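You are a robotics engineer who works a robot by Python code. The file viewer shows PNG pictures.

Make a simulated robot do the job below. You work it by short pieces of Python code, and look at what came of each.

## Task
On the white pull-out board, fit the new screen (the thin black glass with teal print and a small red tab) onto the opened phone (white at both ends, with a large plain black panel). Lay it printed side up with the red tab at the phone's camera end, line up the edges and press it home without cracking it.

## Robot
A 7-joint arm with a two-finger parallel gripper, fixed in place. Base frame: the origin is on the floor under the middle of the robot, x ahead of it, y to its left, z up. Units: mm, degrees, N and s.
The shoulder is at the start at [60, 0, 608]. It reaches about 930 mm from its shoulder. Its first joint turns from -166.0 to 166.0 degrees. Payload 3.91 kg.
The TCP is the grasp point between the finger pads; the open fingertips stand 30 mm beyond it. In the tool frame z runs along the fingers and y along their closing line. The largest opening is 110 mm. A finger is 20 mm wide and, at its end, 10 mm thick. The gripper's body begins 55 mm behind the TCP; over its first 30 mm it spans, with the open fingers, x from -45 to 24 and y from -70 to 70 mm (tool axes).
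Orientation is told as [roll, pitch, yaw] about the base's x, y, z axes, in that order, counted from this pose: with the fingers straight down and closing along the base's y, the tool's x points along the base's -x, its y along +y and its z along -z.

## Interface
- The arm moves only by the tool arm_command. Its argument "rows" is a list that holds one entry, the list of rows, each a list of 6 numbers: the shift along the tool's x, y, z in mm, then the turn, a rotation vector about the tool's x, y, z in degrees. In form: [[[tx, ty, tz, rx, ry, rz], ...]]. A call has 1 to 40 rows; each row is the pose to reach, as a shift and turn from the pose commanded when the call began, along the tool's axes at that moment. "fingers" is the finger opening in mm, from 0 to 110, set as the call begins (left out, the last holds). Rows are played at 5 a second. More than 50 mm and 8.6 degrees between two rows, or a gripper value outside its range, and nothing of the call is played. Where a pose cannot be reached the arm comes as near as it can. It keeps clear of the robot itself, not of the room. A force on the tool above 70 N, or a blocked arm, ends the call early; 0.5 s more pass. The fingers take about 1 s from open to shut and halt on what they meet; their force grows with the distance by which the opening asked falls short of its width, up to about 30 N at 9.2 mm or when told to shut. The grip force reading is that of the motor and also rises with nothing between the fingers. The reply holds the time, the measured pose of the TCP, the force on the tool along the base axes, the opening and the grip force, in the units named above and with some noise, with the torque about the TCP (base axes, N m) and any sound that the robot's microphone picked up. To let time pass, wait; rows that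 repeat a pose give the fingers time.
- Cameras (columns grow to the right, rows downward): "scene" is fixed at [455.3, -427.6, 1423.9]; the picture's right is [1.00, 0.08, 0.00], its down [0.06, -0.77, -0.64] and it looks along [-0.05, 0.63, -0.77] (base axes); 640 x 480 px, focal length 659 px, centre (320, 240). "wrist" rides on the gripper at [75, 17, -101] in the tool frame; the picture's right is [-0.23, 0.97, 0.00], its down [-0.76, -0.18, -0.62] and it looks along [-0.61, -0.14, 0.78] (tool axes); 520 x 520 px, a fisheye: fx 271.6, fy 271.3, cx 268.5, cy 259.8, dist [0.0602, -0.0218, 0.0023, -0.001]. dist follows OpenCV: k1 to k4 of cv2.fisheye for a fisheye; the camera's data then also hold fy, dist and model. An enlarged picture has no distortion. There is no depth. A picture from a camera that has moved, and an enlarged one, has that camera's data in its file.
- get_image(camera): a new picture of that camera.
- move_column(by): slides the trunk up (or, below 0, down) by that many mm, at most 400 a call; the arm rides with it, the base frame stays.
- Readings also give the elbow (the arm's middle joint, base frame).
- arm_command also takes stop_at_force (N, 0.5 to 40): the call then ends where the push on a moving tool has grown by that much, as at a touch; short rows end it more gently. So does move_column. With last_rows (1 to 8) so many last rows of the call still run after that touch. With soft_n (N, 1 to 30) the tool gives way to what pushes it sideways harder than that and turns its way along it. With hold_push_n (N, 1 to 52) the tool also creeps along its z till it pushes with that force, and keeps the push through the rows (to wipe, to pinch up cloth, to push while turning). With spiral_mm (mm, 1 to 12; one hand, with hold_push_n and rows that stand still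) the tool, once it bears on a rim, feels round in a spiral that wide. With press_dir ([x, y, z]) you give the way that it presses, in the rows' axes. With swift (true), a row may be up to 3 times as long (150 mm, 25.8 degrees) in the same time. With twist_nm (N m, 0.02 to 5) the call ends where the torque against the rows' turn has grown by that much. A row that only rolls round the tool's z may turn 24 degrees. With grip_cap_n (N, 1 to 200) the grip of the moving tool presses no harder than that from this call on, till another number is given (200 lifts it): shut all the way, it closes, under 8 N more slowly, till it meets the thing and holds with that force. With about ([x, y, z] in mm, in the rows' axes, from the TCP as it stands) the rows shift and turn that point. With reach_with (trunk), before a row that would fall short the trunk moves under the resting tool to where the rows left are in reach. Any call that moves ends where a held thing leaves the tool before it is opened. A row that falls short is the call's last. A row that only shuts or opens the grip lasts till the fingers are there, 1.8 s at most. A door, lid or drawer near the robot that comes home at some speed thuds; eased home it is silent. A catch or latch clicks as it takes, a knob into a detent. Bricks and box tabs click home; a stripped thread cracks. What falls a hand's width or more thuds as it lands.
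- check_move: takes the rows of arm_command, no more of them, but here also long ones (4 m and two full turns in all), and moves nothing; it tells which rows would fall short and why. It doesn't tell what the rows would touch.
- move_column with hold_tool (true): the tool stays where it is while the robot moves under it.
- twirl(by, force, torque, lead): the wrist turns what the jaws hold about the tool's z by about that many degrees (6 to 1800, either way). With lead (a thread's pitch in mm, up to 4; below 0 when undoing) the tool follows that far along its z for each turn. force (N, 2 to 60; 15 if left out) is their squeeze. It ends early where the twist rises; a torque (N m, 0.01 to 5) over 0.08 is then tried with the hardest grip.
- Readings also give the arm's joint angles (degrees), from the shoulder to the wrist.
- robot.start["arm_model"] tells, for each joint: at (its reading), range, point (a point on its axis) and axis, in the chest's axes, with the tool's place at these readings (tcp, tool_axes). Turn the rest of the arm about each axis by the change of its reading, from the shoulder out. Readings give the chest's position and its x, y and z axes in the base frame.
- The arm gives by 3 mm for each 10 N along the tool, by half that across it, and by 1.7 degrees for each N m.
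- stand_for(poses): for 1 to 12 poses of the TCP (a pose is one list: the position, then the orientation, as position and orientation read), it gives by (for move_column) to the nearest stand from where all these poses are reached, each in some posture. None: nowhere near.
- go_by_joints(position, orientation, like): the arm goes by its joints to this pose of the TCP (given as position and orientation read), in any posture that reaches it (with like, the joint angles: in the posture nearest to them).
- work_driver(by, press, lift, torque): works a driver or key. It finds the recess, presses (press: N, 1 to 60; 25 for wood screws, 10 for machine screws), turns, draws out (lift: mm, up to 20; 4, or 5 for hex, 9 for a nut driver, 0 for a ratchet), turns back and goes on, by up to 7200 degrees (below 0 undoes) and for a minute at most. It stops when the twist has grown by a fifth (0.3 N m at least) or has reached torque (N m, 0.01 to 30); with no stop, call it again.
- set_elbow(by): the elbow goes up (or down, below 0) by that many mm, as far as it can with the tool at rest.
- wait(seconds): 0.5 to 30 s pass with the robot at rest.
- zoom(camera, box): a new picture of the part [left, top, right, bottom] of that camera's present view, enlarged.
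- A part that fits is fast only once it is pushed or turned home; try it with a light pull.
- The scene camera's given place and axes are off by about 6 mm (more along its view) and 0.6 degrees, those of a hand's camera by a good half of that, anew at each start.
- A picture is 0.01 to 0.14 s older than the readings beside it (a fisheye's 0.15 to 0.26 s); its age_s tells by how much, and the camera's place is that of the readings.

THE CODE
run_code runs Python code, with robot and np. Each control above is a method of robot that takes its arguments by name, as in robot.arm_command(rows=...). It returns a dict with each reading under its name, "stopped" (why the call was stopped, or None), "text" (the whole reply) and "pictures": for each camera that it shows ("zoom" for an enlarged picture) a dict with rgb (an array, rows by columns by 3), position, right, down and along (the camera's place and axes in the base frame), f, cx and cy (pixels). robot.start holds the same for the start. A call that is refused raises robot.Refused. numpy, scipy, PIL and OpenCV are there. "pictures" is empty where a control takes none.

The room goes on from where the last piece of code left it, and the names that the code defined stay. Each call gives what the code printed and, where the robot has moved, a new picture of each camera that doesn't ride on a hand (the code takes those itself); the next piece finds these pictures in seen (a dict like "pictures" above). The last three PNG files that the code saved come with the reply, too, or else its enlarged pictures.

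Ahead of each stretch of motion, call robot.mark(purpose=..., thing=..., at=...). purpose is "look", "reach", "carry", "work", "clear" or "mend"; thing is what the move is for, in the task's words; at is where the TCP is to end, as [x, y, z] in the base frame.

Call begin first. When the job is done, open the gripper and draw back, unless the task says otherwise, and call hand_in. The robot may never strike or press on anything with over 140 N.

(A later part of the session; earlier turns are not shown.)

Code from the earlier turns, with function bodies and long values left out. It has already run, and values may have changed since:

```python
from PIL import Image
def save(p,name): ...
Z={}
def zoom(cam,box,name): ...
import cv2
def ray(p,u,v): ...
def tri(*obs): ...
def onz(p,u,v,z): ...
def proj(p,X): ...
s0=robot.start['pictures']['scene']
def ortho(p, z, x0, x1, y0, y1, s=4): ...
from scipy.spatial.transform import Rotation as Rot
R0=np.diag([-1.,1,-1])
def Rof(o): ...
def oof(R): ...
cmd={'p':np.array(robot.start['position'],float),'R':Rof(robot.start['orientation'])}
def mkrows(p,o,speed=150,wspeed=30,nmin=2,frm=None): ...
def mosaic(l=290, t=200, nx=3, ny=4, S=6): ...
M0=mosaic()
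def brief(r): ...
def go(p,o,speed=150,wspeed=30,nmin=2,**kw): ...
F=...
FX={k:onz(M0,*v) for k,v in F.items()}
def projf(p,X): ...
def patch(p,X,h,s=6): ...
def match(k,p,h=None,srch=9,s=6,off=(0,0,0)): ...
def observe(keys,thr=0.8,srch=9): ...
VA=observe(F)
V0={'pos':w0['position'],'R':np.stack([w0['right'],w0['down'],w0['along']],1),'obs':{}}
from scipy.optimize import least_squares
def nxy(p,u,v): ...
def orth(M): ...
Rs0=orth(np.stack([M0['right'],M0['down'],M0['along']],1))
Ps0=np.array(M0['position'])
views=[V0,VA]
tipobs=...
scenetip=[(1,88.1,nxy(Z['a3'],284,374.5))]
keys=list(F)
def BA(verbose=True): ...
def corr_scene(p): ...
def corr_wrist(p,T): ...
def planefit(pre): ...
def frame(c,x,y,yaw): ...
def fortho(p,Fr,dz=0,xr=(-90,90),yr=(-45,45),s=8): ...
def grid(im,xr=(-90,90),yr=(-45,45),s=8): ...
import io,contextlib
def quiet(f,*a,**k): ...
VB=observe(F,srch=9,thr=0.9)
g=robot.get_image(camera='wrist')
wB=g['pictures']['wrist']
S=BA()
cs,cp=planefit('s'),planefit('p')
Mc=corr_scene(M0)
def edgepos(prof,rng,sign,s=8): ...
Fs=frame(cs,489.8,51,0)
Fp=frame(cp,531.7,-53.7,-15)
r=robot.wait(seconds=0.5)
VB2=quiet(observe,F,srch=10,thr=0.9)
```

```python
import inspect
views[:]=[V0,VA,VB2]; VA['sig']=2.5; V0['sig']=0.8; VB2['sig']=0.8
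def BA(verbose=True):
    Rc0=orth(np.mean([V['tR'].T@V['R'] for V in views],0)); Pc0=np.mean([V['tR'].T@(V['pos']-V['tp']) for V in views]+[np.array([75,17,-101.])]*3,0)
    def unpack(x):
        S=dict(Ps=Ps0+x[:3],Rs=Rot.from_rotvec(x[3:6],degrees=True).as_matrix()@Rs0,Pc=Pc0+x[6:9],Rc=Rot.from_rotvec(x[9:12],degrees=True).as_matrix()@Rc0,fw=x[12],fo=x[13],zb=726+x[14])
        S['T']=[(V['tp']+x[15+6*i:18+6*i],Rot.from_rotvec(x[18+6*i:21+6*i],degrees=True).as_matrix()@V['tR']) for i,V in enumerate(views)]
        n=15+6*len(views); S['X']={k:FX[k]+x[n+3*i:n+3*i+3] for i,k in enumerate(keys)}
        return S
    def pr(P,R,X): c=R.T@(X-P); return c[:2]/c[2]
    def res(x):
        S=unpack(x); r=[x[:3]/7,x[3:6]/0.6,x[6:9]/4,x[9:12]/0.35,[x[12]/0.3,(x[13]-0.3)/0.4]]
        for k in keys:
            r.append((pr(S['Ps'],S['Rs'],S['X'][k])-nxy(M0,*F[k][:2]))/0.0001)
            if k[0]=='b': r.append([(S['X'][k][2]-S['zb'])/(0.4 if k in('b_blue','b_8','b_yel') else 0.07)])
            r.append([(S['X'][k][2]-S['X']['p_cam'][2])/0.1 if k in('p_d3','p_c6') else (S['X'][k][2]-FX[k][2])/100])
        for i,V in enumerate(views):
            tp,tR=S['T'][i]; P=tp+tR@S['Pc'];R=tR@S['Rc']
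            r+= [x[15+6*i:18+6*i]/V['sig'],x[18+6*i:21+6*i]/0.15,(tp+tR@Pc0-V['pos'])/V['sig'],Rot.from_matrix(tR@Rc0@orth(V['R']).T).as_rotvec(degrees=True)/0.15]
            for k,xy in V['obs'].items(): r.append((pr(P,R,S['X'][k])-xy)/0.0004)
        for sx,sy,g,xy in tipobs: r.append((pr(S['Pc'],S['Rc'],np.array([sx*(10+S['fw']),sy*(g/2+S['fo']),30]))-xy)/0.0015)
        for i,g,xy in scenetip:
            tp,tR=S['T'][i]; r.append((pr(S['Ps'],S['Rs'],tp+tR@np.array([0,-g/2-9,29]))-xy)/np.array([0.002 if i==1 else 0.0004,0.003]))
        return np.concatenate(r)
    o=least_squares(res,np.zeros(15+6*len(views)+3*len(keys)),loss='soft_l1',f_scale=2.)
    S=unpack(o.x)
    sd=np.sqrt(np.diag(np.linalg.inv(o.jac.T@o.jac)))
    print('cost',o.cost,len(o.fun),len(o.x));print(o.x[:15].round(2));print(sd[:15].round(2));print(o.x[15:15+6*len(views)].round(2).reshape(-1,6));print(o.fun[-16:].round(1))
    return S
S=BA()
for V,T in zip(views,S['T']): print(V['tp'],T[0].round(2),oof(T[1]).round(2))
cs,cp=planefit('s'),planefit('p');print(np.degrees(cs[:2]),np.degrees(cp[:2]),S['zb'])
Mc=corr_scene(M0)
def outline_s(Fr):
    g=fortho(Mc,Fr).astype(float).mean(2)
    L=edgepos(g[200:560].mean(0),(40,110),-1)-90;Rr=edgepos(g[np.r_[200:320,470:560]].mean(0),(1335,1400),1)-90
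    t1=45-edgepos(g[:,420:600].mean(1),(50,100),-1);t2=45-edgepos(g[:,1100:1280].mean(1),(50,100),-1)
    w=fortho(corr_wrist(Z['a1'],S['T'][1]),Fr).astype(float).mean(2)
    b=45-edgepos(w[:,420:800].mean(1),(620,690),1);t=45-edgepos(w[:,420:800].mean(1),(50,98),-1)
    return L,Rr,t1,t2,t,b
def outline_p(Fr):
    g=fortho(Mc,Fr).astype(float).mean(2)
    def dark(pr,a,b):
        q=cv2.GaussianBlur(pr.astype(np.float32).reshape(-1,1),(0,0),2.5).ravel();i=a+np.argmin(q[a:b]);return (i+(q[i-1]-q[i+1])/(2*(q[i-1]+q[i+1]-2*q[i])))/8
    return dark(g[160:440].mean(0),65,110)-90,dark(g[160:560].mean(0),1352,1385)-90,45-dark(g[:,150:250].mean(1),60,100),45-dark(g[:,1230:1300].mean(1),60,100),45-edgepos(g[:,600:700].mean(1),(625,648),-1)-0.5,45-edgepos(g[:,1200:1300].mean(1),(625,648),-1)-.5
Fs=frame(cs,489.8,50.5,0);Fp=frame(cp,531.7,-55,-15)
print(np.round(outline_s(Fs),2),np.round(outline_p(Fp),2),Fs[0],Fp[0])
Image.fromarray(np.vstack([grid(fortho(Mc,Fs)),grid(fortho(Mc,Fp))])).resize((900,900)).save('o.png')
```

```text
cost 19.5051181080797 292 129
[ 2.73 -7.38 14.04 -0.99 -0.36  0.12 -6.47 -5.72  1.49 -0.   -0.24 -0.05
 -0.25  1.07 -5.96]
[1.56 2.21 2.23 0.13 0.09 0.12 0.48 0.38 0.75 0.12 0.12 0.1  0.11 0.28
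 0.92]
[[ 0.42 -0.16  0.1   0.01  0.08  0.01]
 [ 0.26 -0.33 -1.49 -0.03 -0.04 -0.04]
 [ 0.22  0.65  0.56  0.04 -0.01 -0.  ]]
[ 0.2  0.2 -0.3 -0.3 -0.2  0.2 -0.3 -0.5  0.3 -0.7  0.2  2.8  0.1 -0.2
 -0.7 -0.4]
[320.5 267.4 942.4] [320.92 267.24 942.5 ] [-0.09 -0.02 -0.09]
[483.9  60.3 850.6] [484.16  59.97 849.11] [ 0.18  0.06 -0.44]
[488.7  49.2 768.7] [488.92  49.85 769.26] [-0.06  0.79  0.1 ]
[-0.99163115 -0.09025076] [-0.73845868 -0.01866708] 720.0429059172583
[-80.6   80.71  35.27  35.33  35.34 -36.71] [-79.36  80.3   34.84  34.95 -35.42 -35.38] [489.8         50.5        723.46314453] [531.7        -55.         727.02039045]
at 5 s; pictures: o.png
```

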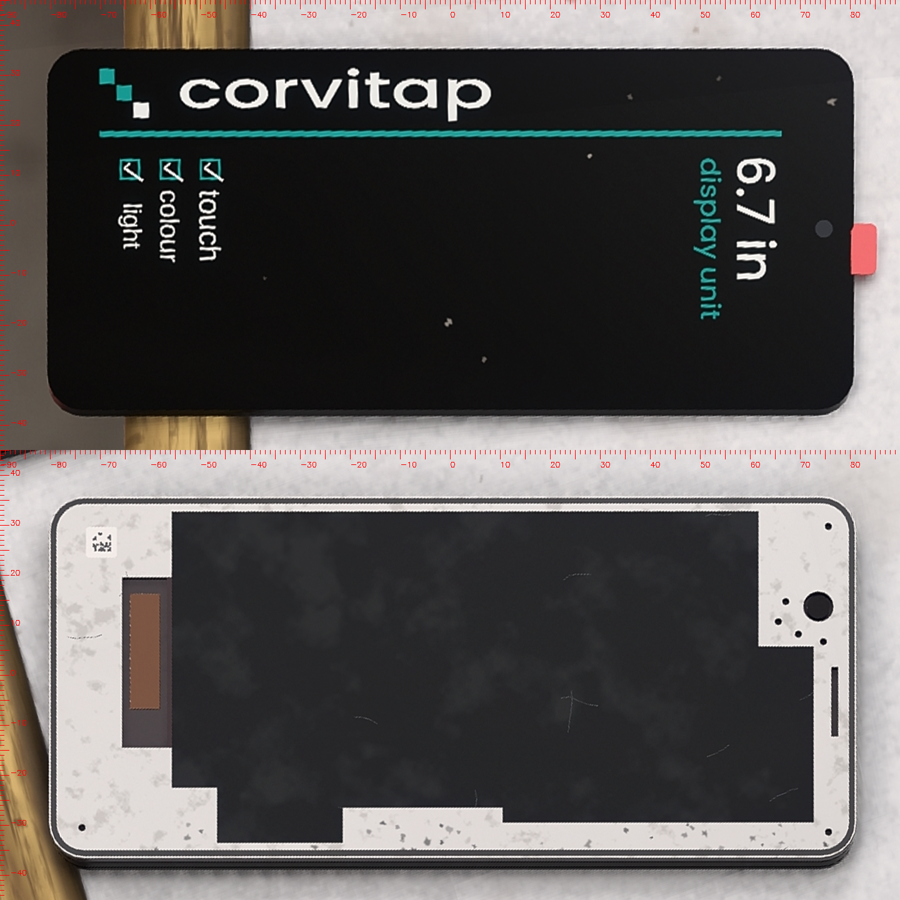

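```python
Fs=frame(cs,489.85,49.8,0.04); c=Fp[0]+Fp[1]@[0.47,-0.25,0]; Fp=frame(cp,c[0],c[1],-14.96); print(Fp[0])
Ls={k:Fs[1].T@(S['X'][k]-Fs[0]) for k in keys if k[0]=='s'}; Lp={k:Fp[1].T@(S['X'][k]-Fp[0]) for k in keys if k[0]=='p'}
def brows(ds,rvs=None):
    R=cmd['R']; return [[float(x) for x in np.r_[R.T@np.array(d,float),R.T@np.array(rvs[i] if rvs is not None else [0,0,0],float)]] for i,d in enumerate(ds)]
zs=[3,7.5,12,15,16.5]+list(np.arange(17.2,22.5,0.5))
rows=brows([[1.3*min(1,z/15),0,-z] for z in zs],[[0,0.15*min(1,z/15),0] for z in zs])
robot.mark(purpose='reach',thing='the new screen',at=[490,50,750.5])
r=robot.arm_command(rows=[rows],stop_at_force=2.0);print(r['text'])
p=zoom('scene',[320,270,426,350],'c3')
```

```text
[532.089257   -55.36311842 727.0154918 ]
time_s: 7.6
position: [490.8, 50.4, 750.6]
orientation: [-0.2, 1.4, 0.1]
contact_force: [0.0, 0.2, -0.6]
moment: [-0.03, -0.03, -0.01]
finger_gap: 80.0
grip_force: 0.1
joint angles: [-48.1, 11.4, -49.0, 91.1, 8.5, 82.8, -1.7]
elbow: [147.1, 49.3, 970.7]
joints allow a turn about the tool's z of: [220.0, -170.0]
trunk travel left (down, up): [-163.0, 27.0]
chest position: [1.8, 1.8, 608.3]
chest axes: [[1.0, 0.0, -0.0016], [0.0, 1.0, -0.0016], [0.0016, 0.0016, 1.0]]
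stopped in row 11: the force on the tool changed by as much as was asked; the commanded pose now lies on the row's line, as far along as the tool got
at 8 s; pictures: scene, c3.png
```

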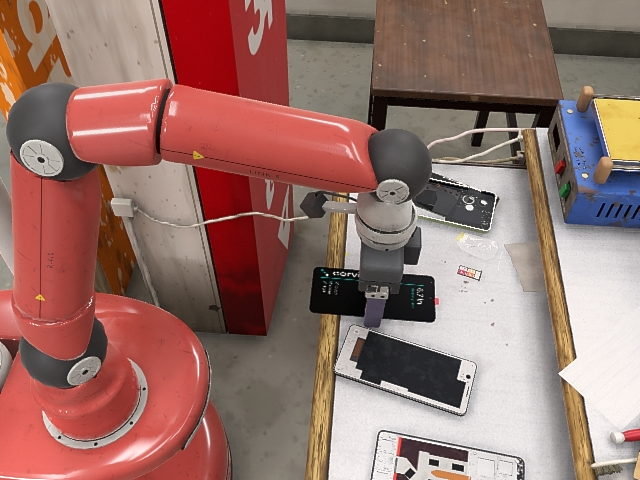

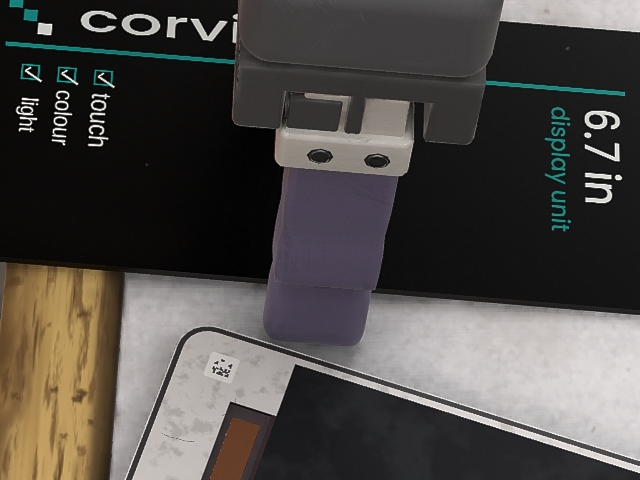

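```python
Lb={k:S['X'][k] for k in keys if k[0]=='b'};Fb=(np.zeros(3),np.eye(3))
Lp['p_conn']=np.array([-64.5,17.5,0.]);Lp['p_c8']=np.array([-47.2,-33.0,0.])
Lp.pop('p_conn')
Ls['s_sq']=np.array([-68.5,30,0.]);Ls['s_c']=np.array([-49,27,0.]);Ls['s_ch']=np.array([-49,-4,0.]);Ls['s_it']=np.array([-15,27,0.]);Ls['s_sp2']=np.array([6.8,-26.2,0.])
for L in(Ls,Lp):
    for k in L: L[k][2]=0
def fpatch(p,Fr,x,h,s=8):
    g=np.arange(-h*s,h*s+1)/s;A,B=np.meshgrid(g,g)
    P=Fr[0]+(np.stack([A.ravel(),B.ravel(),np.zeros(A.size)],1)+x)@Fr[1].T
    uv=proj(p,P).reshape(A.shape+(2,)).astype(np.float32)-0.5
    return cv2.remap(np.asarray(p['rgb']).astype(np.float32),uv[...,0],uv[...,1],cv2.INTER_CUBIC)
def fmatch(p,Fref,Fnow,k,x,srch=4,s=8):
    h=3 if k in('p_dot','p_d2','p_d3','b_yel','p_c1','p_c7','p_c8','s_sp','s_sp2') else 5
    if k in('p_c1','p_c8','p_c7'): h=2
    T=cv2.GaussianBlur(fpatch(Mc,Fref,x,h),(0,0),1.2);I=cv2.GaussianBlur(fpatch(p,Fnow,x,h+srch),(0,0),1.2)
    c=cv2.matchTemplate(I,T,cv2.TM_CCOEFF_NORMED); j,i=np.unravel_index(c.argmax(),c.shape)
    if not(0<i<c.shape[1]-1 and 0<j<c.shape[0]-1): return None,0,None
    di=(c[j,i-1]-c[j,i+1])/(2*(c[j,i-1]+c[j,i+1]-2*c[j,i]));dj=(c[j-1,i]-c[j+1,i])/(2*(c[j-1,i]+c[j+1,i]-2*c[j,i]))
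    d=np.array([(i+di)/s-srch,(j+dj)/s-srch,0]);uv=proj(p,Fnow[0]+Fnow[1]@(x+d))[0]
    return nxy(p,*uv),float(c[j,i]),d
def locate(T,Fref,Fnow,L,srch=4,thr=0.88,prior=None):
    # pose of the object, given tool pose T
    w=corr_wrist(robot.get_image(camera='wrist')['pictures']['wrist'],T);obs={}
    for k,x in L.items():
        u,v=projf(w,Fnow[0]+Fnow[1]@x)[0]
        if not(45<u<475 and 10<v<330): continue
        v=max(v,45)
        p=corr_wrist(robot.zoom(camera='wrist',box=[int(u-44),int(v-44),int(u+44),int(v+44)])['pictures']['zoom'],T)
        xy,c,d=fmatch(p,Fref,Fnow,k,x,srch)
        if c>thr: obs[k]=xy
    P=T[0]+T[1]@S['Pc'];R=T[1]@S['Rc']
    def mk(x): return Fnow[0]+x[:3],Rot.from_rotvec(x[3:],degrees=True).as_matrix()@Fnow[1]
    def res(x):
        Fr=mk(x);r=[x[:3]/10,x[3:]/(prior or 5)]
        for k,xy in obs.items():
            c=R.T@(Fr[0]+Fr[1]@L[k]-P);r.append((c[:2]/c[2]-xy)/0.0004)
        return np.concatenate(r)
    o=least_squares(res,np.zeros(6),loss='soft_l1');Fr=mk(o.x)
    print(list(obs),'rms',np.sqrt(np.mean(o.fun[6:]**2)).round(2),'sd',np.sqrt(np.diag(np.linalg.inv(o.jac.T@o.jac))).round(2))
    return Fr
def rel(A,B): return A[1].T@(B[0]-A[0]),A[1].T@B[1]
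def show(n,A): print(n,A[0].round(2),Rot.from_matrix(A[1]).as_euler('xyz',degrees=True).round(2))
def Tof(r): return np.array(r['position'],float),Rof(r['orientation'])
def up(T): return T[0],T[1]@R0
T=Tof(r);rC=r
A=locate(T,Fs,Fs,Ls);show('screen',A);show('screen in tool(up)',rel(up(T),A))
B=locate(T,Fp,Fp,Lp);show('phone',B);show('ref',Fp)
p=zoom('wrist',[160,140,400,300],'c1')
```

```text
['s_wsq', 's_c1', 's_c3', 's_p', 's_v', 's_in', 's_unit', 's_sp', 's_light', 's_sq', 's_c', 's_ch', 's_it'] rms 0.49 sd [0.02 0.02 0.07 0.18 0.11 0.02]
screen [489.68  49.53 723.93] [-0.14  1.11  0.08]
screen in tool(up) [ -0.47  -0.77 -26.69] [ 0.06 -0.29 -0.02]
['p_dot', 'p_qr', 'p_c1', 'p_c2', 'p_c3', 'p_c4', 'p_c5', 'p_c8'] rms 0.27 sd [0.06 0.13 0.15 0.1  0.08 0.04]
phone [531.96 -55.58 727.7 ] [ -0.37   0.72 -14.96]
ref [532.09 -55.36 727.02] [ -0.21   0.71 -14.96]
at 8 s; pictures: c1.png
```

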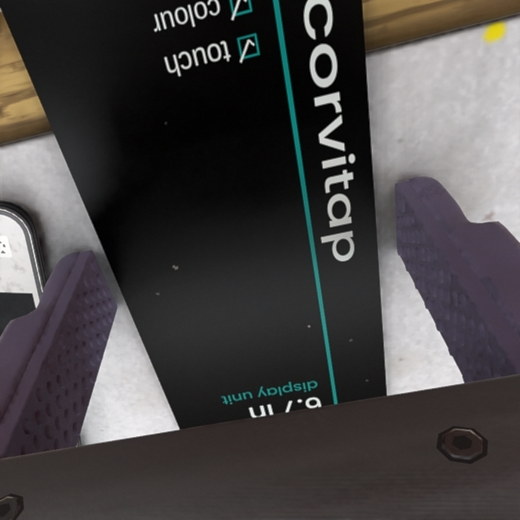

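```python
cmd['p']=np.array(rC['position'],float);cmd['R']=Rof([0,1.15,0.07])
robot.mark(purpose='reach',thing='the new screen',at=[490.5,50,751])
rows=brows([[0,-0.5,0.5]]*5)
r=robot.arm_command(rows=[rows],fingers=66,grip_cap_n=6);print(r['text']);rD=r
T=Tof(r)
A=locate(T,Fs,Fs,Ls);show('screen',A);G=rel(up(T),A);show('screen in tool(up)',G)
p=zoom('wrist',[160,140,400,300],'d1');p=zoom('scene',[320,270,426,350],'d3')
```

```text
time_s: 9.4
position: [492.2, 48.8, 751.3]
orientation: [0.1, 1.3, 0.1]
contact_force: [0.4, -0.6, 0.3]
mean force: [0.2, -0.17, 0.42]
moment: [0.01, -0.05, 0.0]
finger_gap: 71.7
grip_force: 4.5
joint angles: [-47.9, 11.4, -49.0, 91.0, 8.7, 82.8, -2.0]
elbow: [147.1, 49.3, 970.7]
joints allow a turn about the tool's z of: [220.0, -170.0]
trunk travel left (down, up): [-163.0, 27.0]
chest position: [1.8, 1.8, 608.3]
chest axes: [[1.0, 0.0, -0.0016], [0.0, 1.0, -0.0015], [0.0016, 0.0015, 1.0]]
['s_wsq', 's_c1', 's_c3', 's_p', 's_v', 's_67', 's_in', 's_unit', 's_sp', 's_light', 's_sq', 's_c', 's_ch', 's_it'] rms 0.29 sd [0.01 0.02 0.06 0.16 0.07 0.02]
screen [490.67  49.01 723.86] [-0.01  1.04  0.07]
screen in tool(up) [ -0.9    0.16 -27.47] [-0.11 -0.26 -0.03]
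at 9 s; pictures: scene, d1.png, d3.png
```

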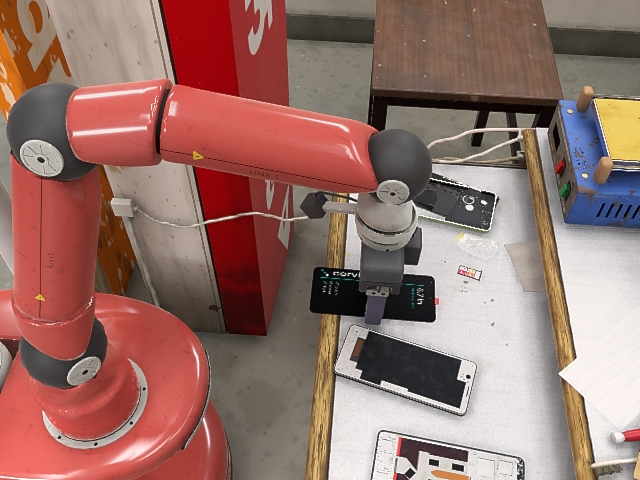

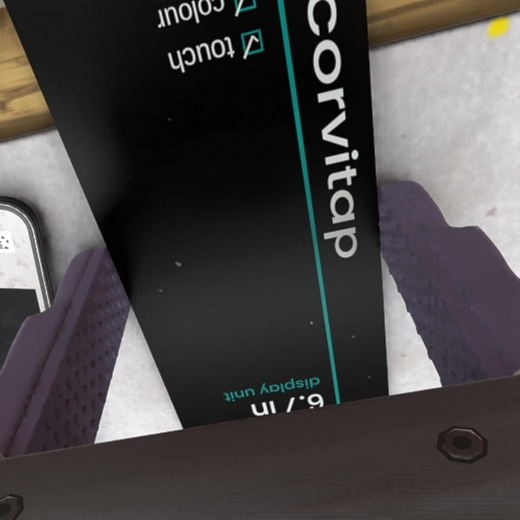

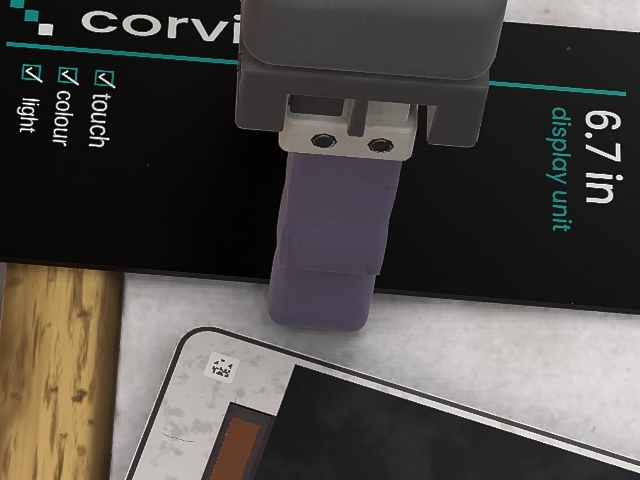

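```python
cmd['p']=cmd['p']+[0,-0.5,0.5]
robot.mark(purpose='carry',thing='the new screen',at=[533,-55.5,756.5])
rows=brows([[0,0,z] for z in(1,4,9,14,18,20)])
r=robot.arm_command(rows=[rows]);brief(r);cmd['p']=cmd['p']+[0,0,20]
T=Tof(r)
def comp(A,B): return A[0]+A[1]@B[0],A[1]@B[1]
def inv(A): return -A[1].T@A[0],A[1].T
A=locate(T,Fs,comp(up(T),G),Ls);show('screen',A);G=rel(up(T),A);show('screen in tool(up)',G)
B=locate(T,Fp,Fp,Lp);show('phone',B);show('ref',Fp)
p=zoom('wrist',[160,140,400,300],'e1')
```

```text
{'time_s': 10.8, 'position': [491.5, 50.8, 770.0], 'orientation': [0.1, 1.3, 0.1], 'contact_force': [0.6, 0.2, 0.1], 'moment': [0.01, -0.01, 0.01], 'finger_gap': 71.8, 'grip_force': 0.1, 'stopped': None}
['s_wsq'] rms 0.0 sd [1.89 4.88 9.96 5.   4.99 4.31]
screen [489.51  49.99 742.46] [-0.02  1.01  0.4 ]
screen in tool(up) [ -1.37  -0.86 -27.57] [-0.12 -0.29  0.3 ]
['p_dot', 'p_qr', 'p_c1', 'p_c2', 'p_c3', 'p_c4', 'p_c5', 'p_c8'] rms 0.31 sd [0.06 0.14 0.18 0.12 0.1  0.04]
phone [531.73 -54.45 729.1 ] [ -0.18   0.74 -15.02]
ref [532.09 -55.36 727.02] [ -0.21   0.71 -14.96]
at 11 s; pictures: scene, e1.png
```

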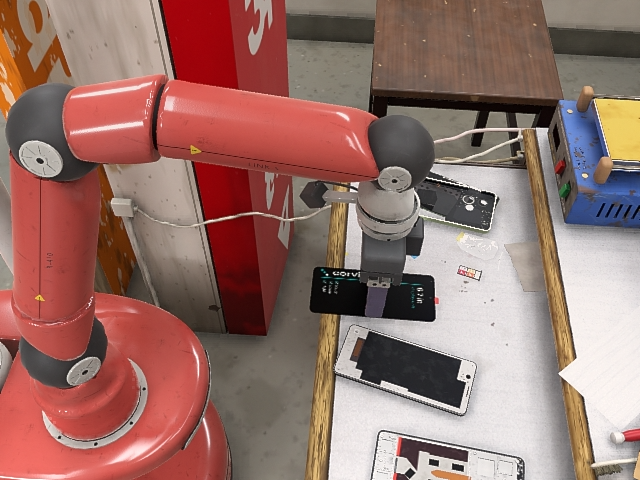

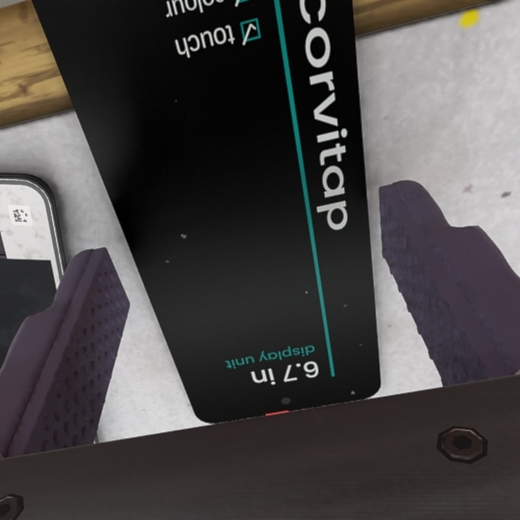

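```python
print(r['text']);rE=r
A=locate(T,Fs,Fs,Ls);show('screen',A);show('screen in tool(up)',rel(up(T),A))
B=locate(T,Fp,Fp,Lp);show('phone',B)
show('screen via phone',comp(Fp,rel(B,A)));show('ref',Fs)
p=zoom('scene',[320,270,426,350],'e3')
p=zoom('wrist',[150,195,238,283],'e4');p=zoom('wrist',[300,160,388,248],'e5')
```

```text
time_s: 10.8
position: [491.5, 50.8, 770.0]
orientation: [0.1, 1.3, 0.1]
contact_force: [0.6, 0.2, 0.1]
moment: [0.01, -0.01, 0.01]
finger_gap: 71.8
grip_force: 0.1
joint angles: [-47.5, 11.3, -48.9, 87.9, 8.5, 85.9, -1.8]
elbow: [146.8, 53.1, 973.0]
joints allow a turn about the tool's z of: [210.0, -170.0]
trunk travel left (down, up): [-163.0, 27.0]
chest position: [1.8, 1.8, 608.3]
chest axes: [[1.0, 0.0, -0.0016], [0.0, 1.0, -0.0015], [0.0016, 0.0015, 1.0]]
['s_wsq', 's_c1', 's_c3', 's_p', 's_v', 's_67', 's_in', 's_unit', 's_sp', 's_light', 's_sq', 's_c', 's_ch', 's_it', 's_sp2'] rms 0.31 sd [0.02 0.02 0.06 0.15 0.07 0.02]
screen [489.56  51.31 725.74] [0.01 1.04 0.24]
screen in tool(up) [ -0.94   0.44 -44.29] [-0.09 -0.26  0.14]
['p_dot', 'p_qr', 'p_c1', 'p_c2', 'p_c3', 'p_c4', 'p_c5', 'p_c8'] rms 0.31 sd [0.06 0.14 0.18 0.12 0.1  0.04]
phone [531.73 -54.45 729.09] [ -0.18   0.74 -15.02]
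screen via phone [489.81  50.35 723.57] [-0.03  1.02  0.3 ]
ref [489.85  49.8  723.46] [-0.09  0.99  0.04]
at 11 s; pictures: e3.png, e4.png, e5.png
```

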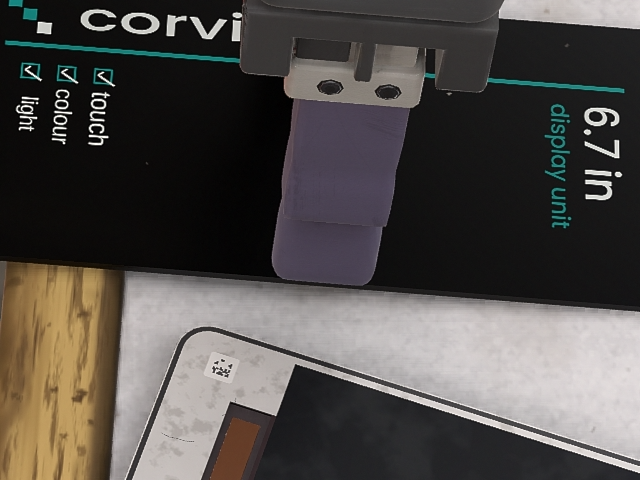

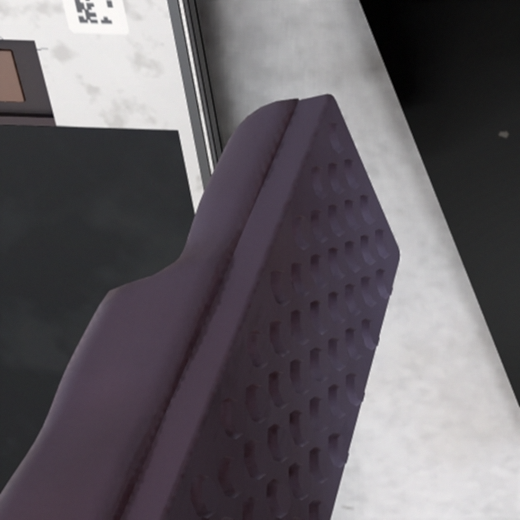

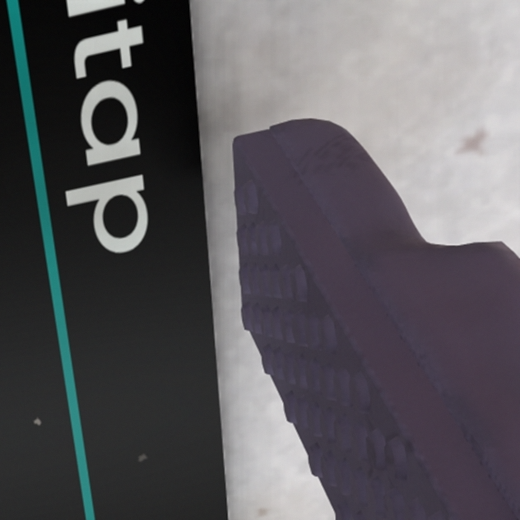

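```python
robot.mark(purpose='mend',thing='the new screen',at=[490.5,50.3,750.6])
zs=[1,4,8.5,13,16.5,18.3,19.2,19.8,20.3,20.8,21.2]
rows=brows([[-0.4*min(1,z/15),0.3*min(1,z/15),-z] for z in zs],[[0,-0.15*min(1,z/15),0.15*min(1,z/15)] for z in zs])
r=robot.arm_command(rows=[rows],fingers=80,grip_cap_n=200,stop_at_force=2.0);print(r['text']);rF=r
T=Tof(r)
A=locate(T,Fs,Fs,Ls);show('screen',A);G=rel(up(T),A);show('screen in tool(up)',G)
p=zoom('wrist',[160,140,400,300],'d1')
```

```text
time_s: 13.2
position: [492.7, 50.7, 750.1]
orientation: [0.0, 1.4, 0.1]
contact_force: [-0.1, -1.1, 0.8]
moment: [0.07, 0.05, 0.06]
finger_gap: 80.0
grip_force: 0.1
joint angles: [-47.5, 11.4, -48.4, 91.0, 8.6, 82.8, -1.8]
elbow: [148.8, 51.5, 968.9]
joints allow a turn about the tool's z of: [220.0, -170.0]
trunk travel left (down, up): [-163.0, 27.0]
chest position: [1.7, 1.9, 608.3]
chest axes: [[1.0, 0.0, -0.0015], [0.0, 1.0, -0.0016], [0.0015, 0.0016, 1.0]]
['s_wsq', 's_c1', 's_c3', 's_p', 's_v', 's_in', 's_unit', 's_sp', 's_light', 's_sq', 's_c', 's_ch', 's_it', 's_sp2'] rms 0.35 sd [0.02 0.02 0.05 0.14 0.08 0.02]
screen [491.45  51.24 723.15] [0.06 1.1  0.27]
screen in tool(up) [ -0.59   0.54 -26.97] [ 0.05 -0.3   0.17]
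at 13 s; pictures: scene, d1.png
```

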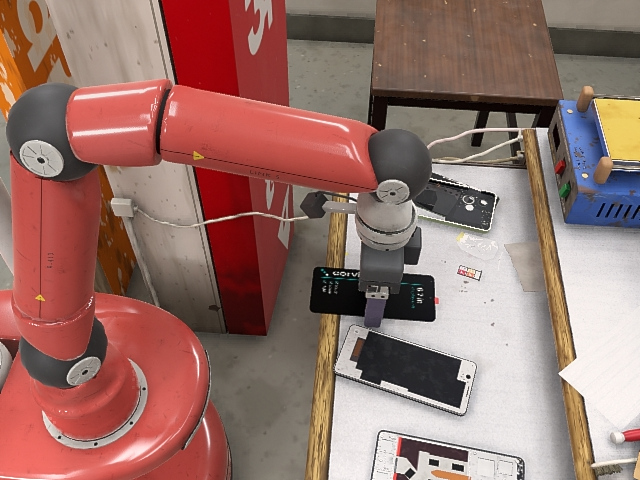

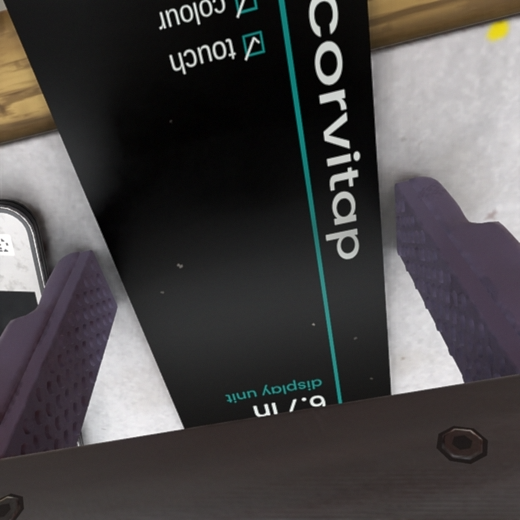

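```python
cmd['p']=cmd['p']+[-0.4,0.3,-21.2];cmd['R']=Rof([0,1.0,0.22])
r=robot.arm_command(rows=[[[0]*6]*6],fingers=68);print(r['text']);rG=r
T=Tof(r)
A=locate(T,Fs,Fs,Ls);show('screen',A);G=rel(up(T),A);show('screen in tool(up)',G)
p=zoom('wrist',[150,195,238,283],'e4');p=zoom('wrist',[300,160,388,248],'e5')
```

```text
time_s: 14.8
position: [492.4, 50.4, 750.0]
orientation: [0.0, 0.9, 0.2]
contact_force: [0.8, -0.1, 2.1]
mean force: [-0.01, 0.06, 2.02]
moment: [0.05, 0.0, -0.01]
finger_gap: 71.4
grip_force: 10.6
joint angles: [-47.7, 11.0, -48.4, 91.4, 8.3, 82.2, -1.6]
elbow: [144.7, 51.9, 969.3]
joints allow a turn about the tool's z of: [220.0, -170.0]
trunk travel left (down, up): [-163.0, 27.0]
chest position: [1.7, 1.8, 608.3]
chest axes: [[1.0, 0.0, -0.0014], [0.0, 1.0, -0.0015], [0.0014, 0.0015, 1.0]]
['s_wsq', 's_c1', 's_c3', 's_p', 's_v', 's_in', 's_unit', 's_sp', 's_light', 's_sq', 's_c', 's_ch', 's_it'] rms 0.32 sd [0.01 0.02 0.06 0.18 0.08 0.02]
screen [490.83  50.55 723.56] [-0.02  0.98  0.27]
screen in tool(up) [ -1.15   0.16 -26.46] [-0.02  0.08  0.07]
at 15 s; pictures: scene, e4.png, e5.png
```

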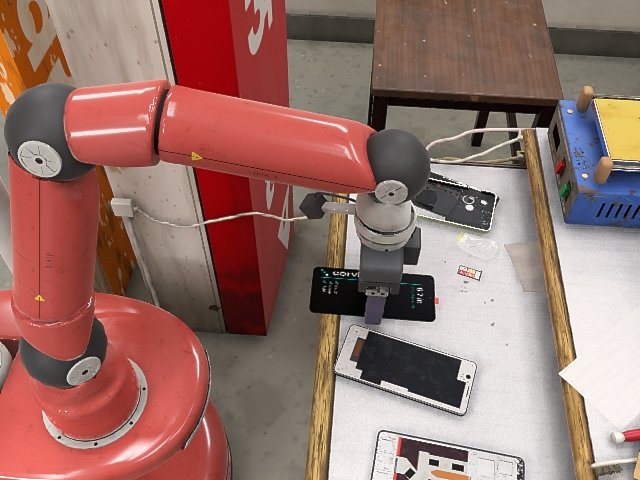

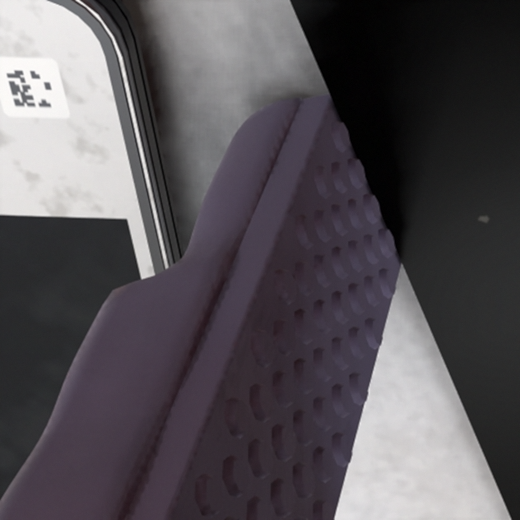

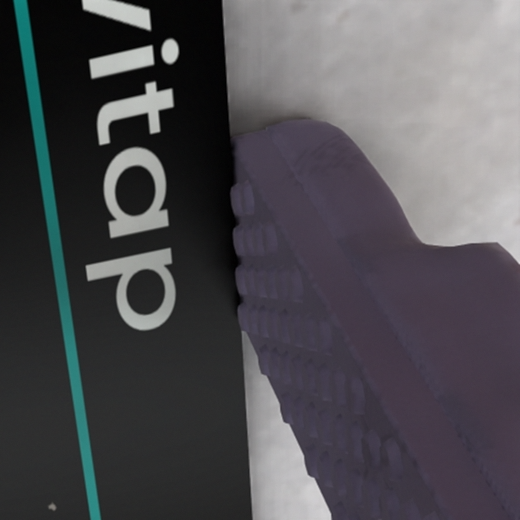

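```python
robot.mark(purpose='carry',thing='the new screen',at=[533.5,-55.5,756.5])
rows=brows([[0,0,z] for z in(0.7,2.5,5.5,9.5,13,15,16)])
r=robot.arm_command(rows=[rows],fingers=68);print(r['text']);cmd['p']=cmd['p']+[0,0,16]
T=Tof(r)
A=locate(T,Fs,comp(up(T),G),Ls);show('screen',A);G2=rel(up(T),A);show('screen in tool(up)',G2)
B=locate(T,Fp,Fp,Lp);show('phone',B);show('ref',Fp)
p=zoom('wrist',[160,140,400,300],'e1')
```

```text
time_s: 16.6
position: [491.1, 50.7, 766.2]
orientation: [-0.1, 1.0, 0.2]
contact_force: [-0.4, 0.6, -0.5]
moment: [0.02, 0.01, -0.01]
finger_gap: 71.4
grip_force: 10.9
joint angles: [-47.5, 10.8, -48.2, 88.9, 8.1, 84.7, -1.3]
elbow: [145.1, 50.2, 973.0]
joints allow a turn about the tool's z of: [210.0, -170.0]
trunk travel left (down, up): [-163.0, 27.0]
chest position: [1.8, 1.8, 608.3]
chest axes: [[1.0, 0.0, -0.0017], [0.0, 1.0, -0.0016], [0.0017, 0.0016, 1.0]]
['s_wsq', 's_c1', 's_c3', 's_p', 's_v', 's_in', 's_unit', 's_sp', 's_light', 's_sq', 's_c', 's_ch', 's_it'] rms 0.27 sd [0.01 0.02 0.06 0.17 0.08 0.02]
screen [489.48  50.81 739.77] [-0.06  1.05  0.28]
screen in tool(up) [ -1.15   0.16 -26.45] [0.04 0.05 0.08]
['p_dot', 'p_qr', 'p_c1', 'p_c2', 'p_c3', 'p_c4', 'p_c5', 'p_c8'] rms 0.52 sd [0.07 0.15 0.19 0.13 0.11 0.05]
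phone [531.86 -55.53 727.59] [ -0.35   0.77 -14.97]
ref [532.09 -55.36 727.02] [ -0.21   0.71 -14.96]
at 17 s; pictures: scene, e1.png
```

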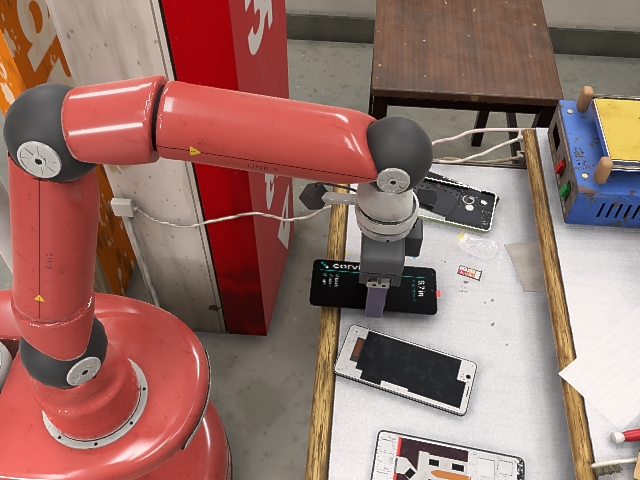

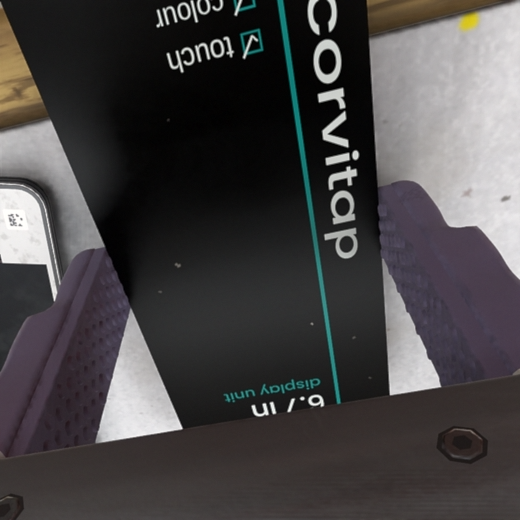

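```python
G=G2
def wobs(T,L,srch=3,thr=0.85,Fref=Fb,Fnow=Fb):
    w=corr_wrist(robot.get_image(camera='wrist')['pictures']['wrist'],T);obs={}
    for k,x in L.items():
        u,v=projf(w,Fnow[0]+Fnow[1]@x)[0]
        if not(15<u<505 and 10<v<330): continue
        v=max(v,45);u=min(max(u,45),475)
        try: p=corr_wrist(robot.zoom(camera='wrist',box=[int(u-44),int(v-44),int(u+44),int(v+44)])['pictures']['zoom'],T)
        except robot.Refused: continue
        xy,c,d=fmatch(p,Fref,Fnow,k,x,srch)
        if c>thr: obs[k]=xy
    return obs
def toolpose(T,L,obs):
    def mk(x): return T[0]+x[:3],Rot.from_rotvec(x[3:],degrees=True).as_matrix()@T[1]
    def res(x):
        t=mk(x);P=t[0]+t[1]@S['Pc'];R=t[1]@S['Rc'];r=[x[:3]/5,x[3:]/0.3]
        for k,xy in obs.items():
            c=R.T@(L[k]-P);r.append((c[:2]/c[2]-xy)/0.0005/(1+xy@xy))
        return np.concatenate(r)
    o=least_squares(res,np.zeros(6),loss='soft_l1')
    print(list(obs),'rms',np.sqrt(np.mean(o.fun[6:]**2)).round(2),'sd',np.sqrt(np.diag(np.linalg.inv(o.jac.T@o.jac))).round(2));return mk(o.x)
LW={k:S['X'][k] for k in keys if k[0] in 'bp' and k not in('p_d3','p_c6')}
Tv=toolpose(T,LW,wobs(T,LW));show('tool',up(Tv))
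N={'o_1':(550,1415,727),'o_2':(615,1422,727),'o_3':(545,1557,727),'o_4':(660,1428,727),'o_5':(648,1530,727),'w_1':(205,1203,722),'w_2':(150,1340,722),'w_3':(215,1110,722),'w_4':(240,830,722),'w_5':(215,960,722),'w_6':(250,730,722),'w_7':(280,300,722)}
LN={k:onz(Mc,*v) for k,v in N.items()}
ob=wobs(Tv,LN,srch=5,thr=0.75)
for k,xy in ob.items():
    cw=corr_wrist({'f':1,'cx':0,'cy':0},Tv)
    rs=[ray(Mc,*N[k][:2]),ray(cw,*xy)];Aa=sum(np.eye(3)-np.outer(d,d) for o,d in rs);bb=sum((np.eye(3)-np.outer(d,d))@o for o,d in rs);X=np.linalg.solve(Aa,bb)
    e=np.linalg.norm(np.cross(X-rs[0][0],rs[0][1]));print(k,X.round(2),round(e,2))
    if e<0.12: Lb[k]=X
def target(h):
    U=comp(comp(Fp,(np.array([0,0,2.15+h]),np.eye(3))),inv(G)); return U[0],U[1]@R0
tp,tR=target(4.5);print(tp,oof(tR))
n=12;t=np.arange(1,n+1)/n;s=t*t*(3-2*t)
d=tp-cmd['p'];rv=Rot.from_matrix(tR@cmd['R'].T).as_rotvec(degrees=True)
ds=[d*k+[0,0,9*np.sin(np.pi*tt)] for k,tt in zip(s,t)]
r=robot.arm_command(rows=[brows(ds,[rv*k for k in s])],fingers=68);print(r['text']);cmd['p']=tp.copy();cmd['R']=tR
r=robot.wait(seconds=0.5);brief(r)
p=zoom('scene',[320,310,426,390],'h1');p=zoom('scene',[390,345,496,425],'h2')
save(robot.get_image(camera='wrist')['pictures']['wrist'],'w.png')
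```

```text
['b_yel', 'b_1', 'b_7', 'p_dot', 'p_qr', 'p_c1', 'p_c2', 'p_c3', 'p_c4', 'p_c5'] rms 0.4 sd [0.11 0.11 0.08 0.07 0.13 0.04]
tool [491.26  50.77 765.66] [-0.03  0.91  0.21]
o_1 [ 505.34 -142.43  726.32] 0.51
o_4 [ 525.95 -142.67  725.09] 0.44
w_1 [ 438.38 -103.86  722.28] 0.01
w_3 [438.75 -84.14 722.26] 0.0
w_4 [438.92 -20.9  722.24] 0.01
w_5 [436.14 -51.26 722.21] 0.01
w_6 [439.2    2.86 722.9 ] 0.03
w_7 [437.63 118.36 721.69] 0.01
[533.57078699 -55.78198165 760.10278604] [ -0.24644834   0.65718621 -15.0428449 ]
time_s: 19.4
position: [534.7, -54.4, 759.6]
orientation: [-0.1, 1.0, -14.6]
contact_force: [0.0, -0.1, -0.5]
moment: [-0.03, -0.03, 0.02]
finger_gap: 71.4
grip_force: 10.1
joint angles: [-31.9, 20.8, -53.4, 80.9, 16.5, 87.3, -6.0]
elbow: [207.8, 55.6, 949.8]
joints allow a turn about the tool's z of: [210.0, -180.0]
trunk travel left (down, up): [-163.0, 27.0]
chest position: [2.1, 1.6, 608.3]
chest axes: [[1.0, 0.0, -0.0022], [0.0, 1.0, -0.0012], [0.0022, 0.0012, 1.0]]
{'time_s': 19.9, 'position': [534.6, -54.3, 759.7], 'orientation': [-0.1, 0.9, -14.6], 'contact_force': [0.0, -0.3, -0.8], 'moment': [0.03, -0.01, -0.02], 'finger_gap': 71.4, 'grip_force': 10.6, 'stopped': None}
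at 20 s; pictures: scene, h1.png, h2.png, w.png
```

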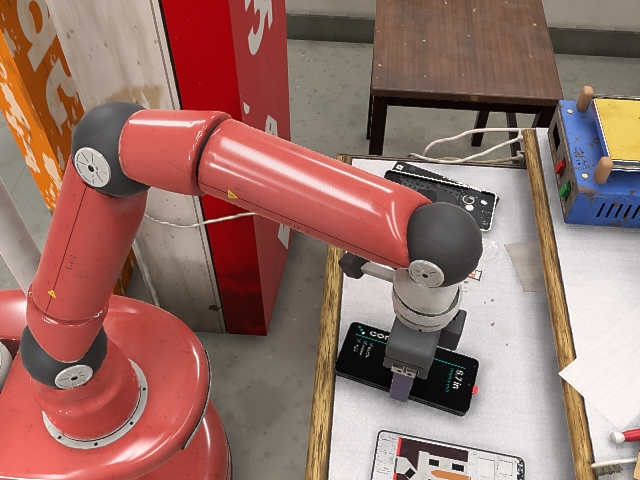

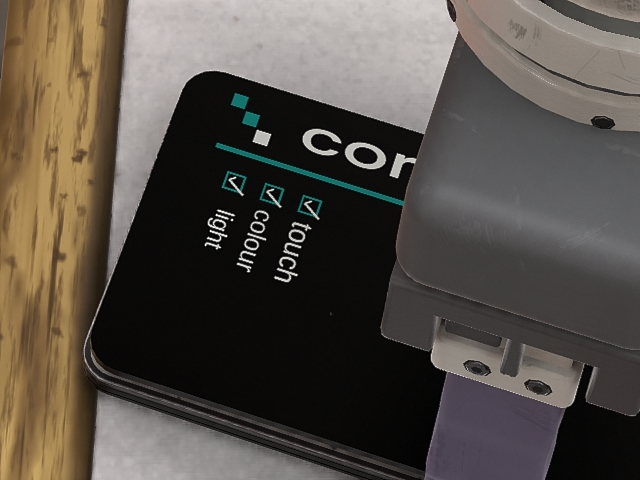

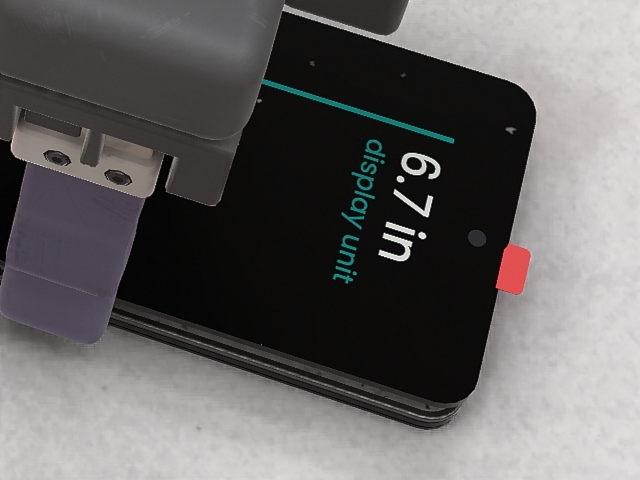

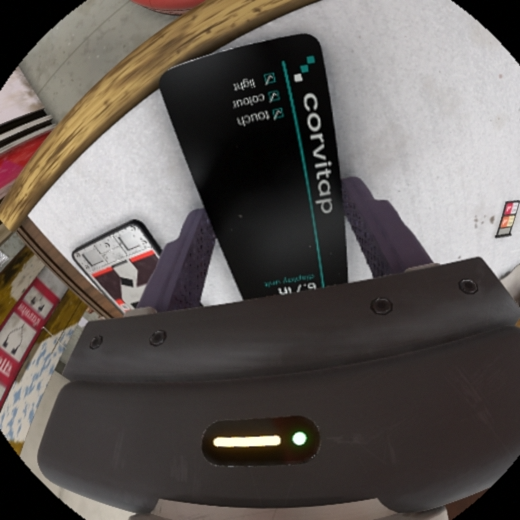

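```python
Lb['b_sim']=onz(Mc,1032,430,S['zb']+0.9)
Ls['s_hole']=np.array([74.75,0,0.]);Ls['s_le']=np.array([64.5,19,0.])
def sobs(Fnow,L,Fref,srch=4,thr=0.85):
    obs={}
    for k,x in L.items():
        u,v=proj(corr_scene(s0),Fnow[0]+Fnow[1]@x)[0]
        p=corr_scene(robot.zoom(camera='scene',box=[int(u-53),int(v-40),int(u+53),int(v+40)])['pictures']['zoom'])
        xy,c,d=fmatch(p,Fref,Fnow,k,x,srch)
        if c>thr: obs[k]=xy
    return obs
def joint(T,A0):
    Lw={k:v for k,v in Lb.items() if k!='b_sim'}
    ow=wobs(T,Lw,srch=4,thr=0.8);os_=wobs(T,Ls,Fref=Fs,Fnow=A0);oc=sobs(A0,Ls,Fs)
    def mk(B,x): return B[0]+x[:3],Rot.from_rotvec(x[3:],degrees=True).as_matrix()@B[1]
    def res(x):
        t=mk(T,x[:6]);A=mk(A0,x[6:]);P=t[0]+t[1]@S['Pc'];R=t[1]@S['Rc'];r=[x[:3]/3,x[3:6]/0.3,x[6:9]/5,x[9:]/2]
        for k,xy in ow.items(): c=R.T@(Lw[k]-P);r.append((c[:2]/c[2]-xy)/0.0008/(1+xy@xy))
        for k,xy in os_.items(): c=R.T@(A[0]+A[1]@Ls[k]-P);r.append((c[:2]/c[2]-xy)/0.0004/(1+xy@xy))
        for k,xy in oc.items(): c=S['Rs'].T@(A[0]+A[1]@Ls[k]-S['Ps']);r.append((c[:2]/c[2]-xy)/0.00007)
        return np.concatenate(r)
    o=least_squares(res,np.zeros(12),loss='soft_l1')
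    print(list(ow),len(os_),list(oc),'rms',np.sqrt(np.mean(o.fun[12:]**2)).round(2),'sd',np.sqrt(np.diag(np.linalg.inv(o.jac.T@o.jac)))[6:].round(2))
    return mk(T,o.x[:6]),mk(A0,o.x[6:])
T=Tof(r);Tv,A=joint(T,comp(up(T),G));show('tool',up(Tv));show('screen',A);show('screen in phone',rel(Fp,A));show('G',rel(up(Tv),A))
p=zoom('wrist',[140,10,340,130],'h3')
```

```text
['b_2', 'b_4', 'w_1', 'w_3', 'w_5'] 15 ['s_wsq', 's_c1', 's_c3', 's_67', 's_in', 's_unit', 's_light', 's_sq', 's_c', 's_ch', 's_hole', 's_le'] rms 0.23 sd [0.03 0.07 0.13 0.11 0.08 0.04]
tool [534.78 -55.71 759.59] [ -0.11   0.82 -14.62]
screen [533.32 -55.22 733.15] [ -0.13   0.9  -14.53]
screen in phone [1.08 0.44 6.15] [0.07 0.19 0.43]
G [ -1.15   0.16 -26.46] [-0.03  0.08  0.08]
at 20 s; pictures: h3.png
```

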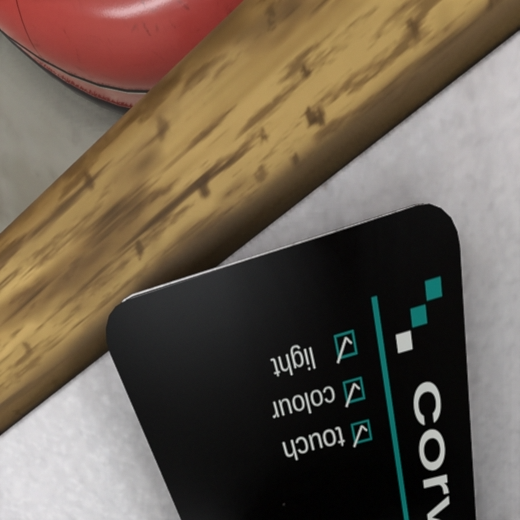

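```python
def correct(A,Tv,h,gain=1.,n=3,hold=2,**kw):
    At=comp(Fp,(np.array([0,0,h]),np.eye(3)));U=comp(At,rel(A,Tv))
    d=(U[0]-Tv[0])*gain;rv=Rot.from_matrix(U[1]@Tv[1].T).as_rotvec(degrees=True)*gain
    ks=list(np.arange(1,n+1)/n)+[1]*hold
    print('d',d.round(2),rv.round(2))
    r=robot.arm_command(rows=[brows([d*k for k in ks],[rv*k for k in ks])],**kw)
    cmd['p']=cmd['p']+d;cmd['R']=Rot.from_rotvec(rv,degrees=True).as_matrix()@cmd['R'];return r
r=correct(A,Tv,4.5,hold=3);print(r['text'])
T=Tof(r);Tv,A=joint(T,comp(up(T),G));show('tool',up(Tv));show('screen in phone',rel(Fp,A));show('G',rel(up(Tv),A))
p=zoom('scene',[320,310,426,390],'h1');p=zoom('scene',[390,345,496,425],'h2')
```

```text
d [-1.26 -0.1  -1.63] [-0.12 -0.16 -0.43]
time_s: 21.2
position: [533.6, -55.2, 758.6]
orientation: [-0.2, 0.9, -15.1]
contact_force: [-0.3, 0.4, -1.0]
mean force: [0.22, 0.09, -0.68]
moment: [0.02, -0.01, 0.0]
finger_gap: 71.4
grip_force: 10.3
joint angles: [-32.1, 20.6, -53.6, 81.4, 16.3, 87.0, -5.6]
elbow: [208.9, 55.1, 950.4]
joints allow a turn about the tool's z of: [210.0, -180.0]
trunk travel left (down, up): [-163.0, 27.0]
chest position: [2.1, 1.6, 608.3]
chest axes: [[1.0, 0.0, -0.0021], [0.0, 1.0, -0.0012], [0.0021, 0.0012, 1.0]]
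['b_2', 'b_4', 'w_1', 'w_3', 'w_5'] 15 ['s_wsq', 's_c1', 's_c3', 's_67', 's_in', 's_unit', 's_light', 's_sq', 's_c', 's_ch', 's_hole', 's_le'] rms 0.24 sd [0.03 0.07 0.12 0.11 0.08 0.04]
tool [533.46 -56.62 758.1 ] [ -0.18   0.85 -15.12]
screen in phone [ 0.05 -0.8   4.65] [-0.    0.22 -0.08]
G [ -1.16   0.16 -26.45] [-0.03  0.09  0.08]
at 21 s; pictures: scene, h1.png, h2.png
```

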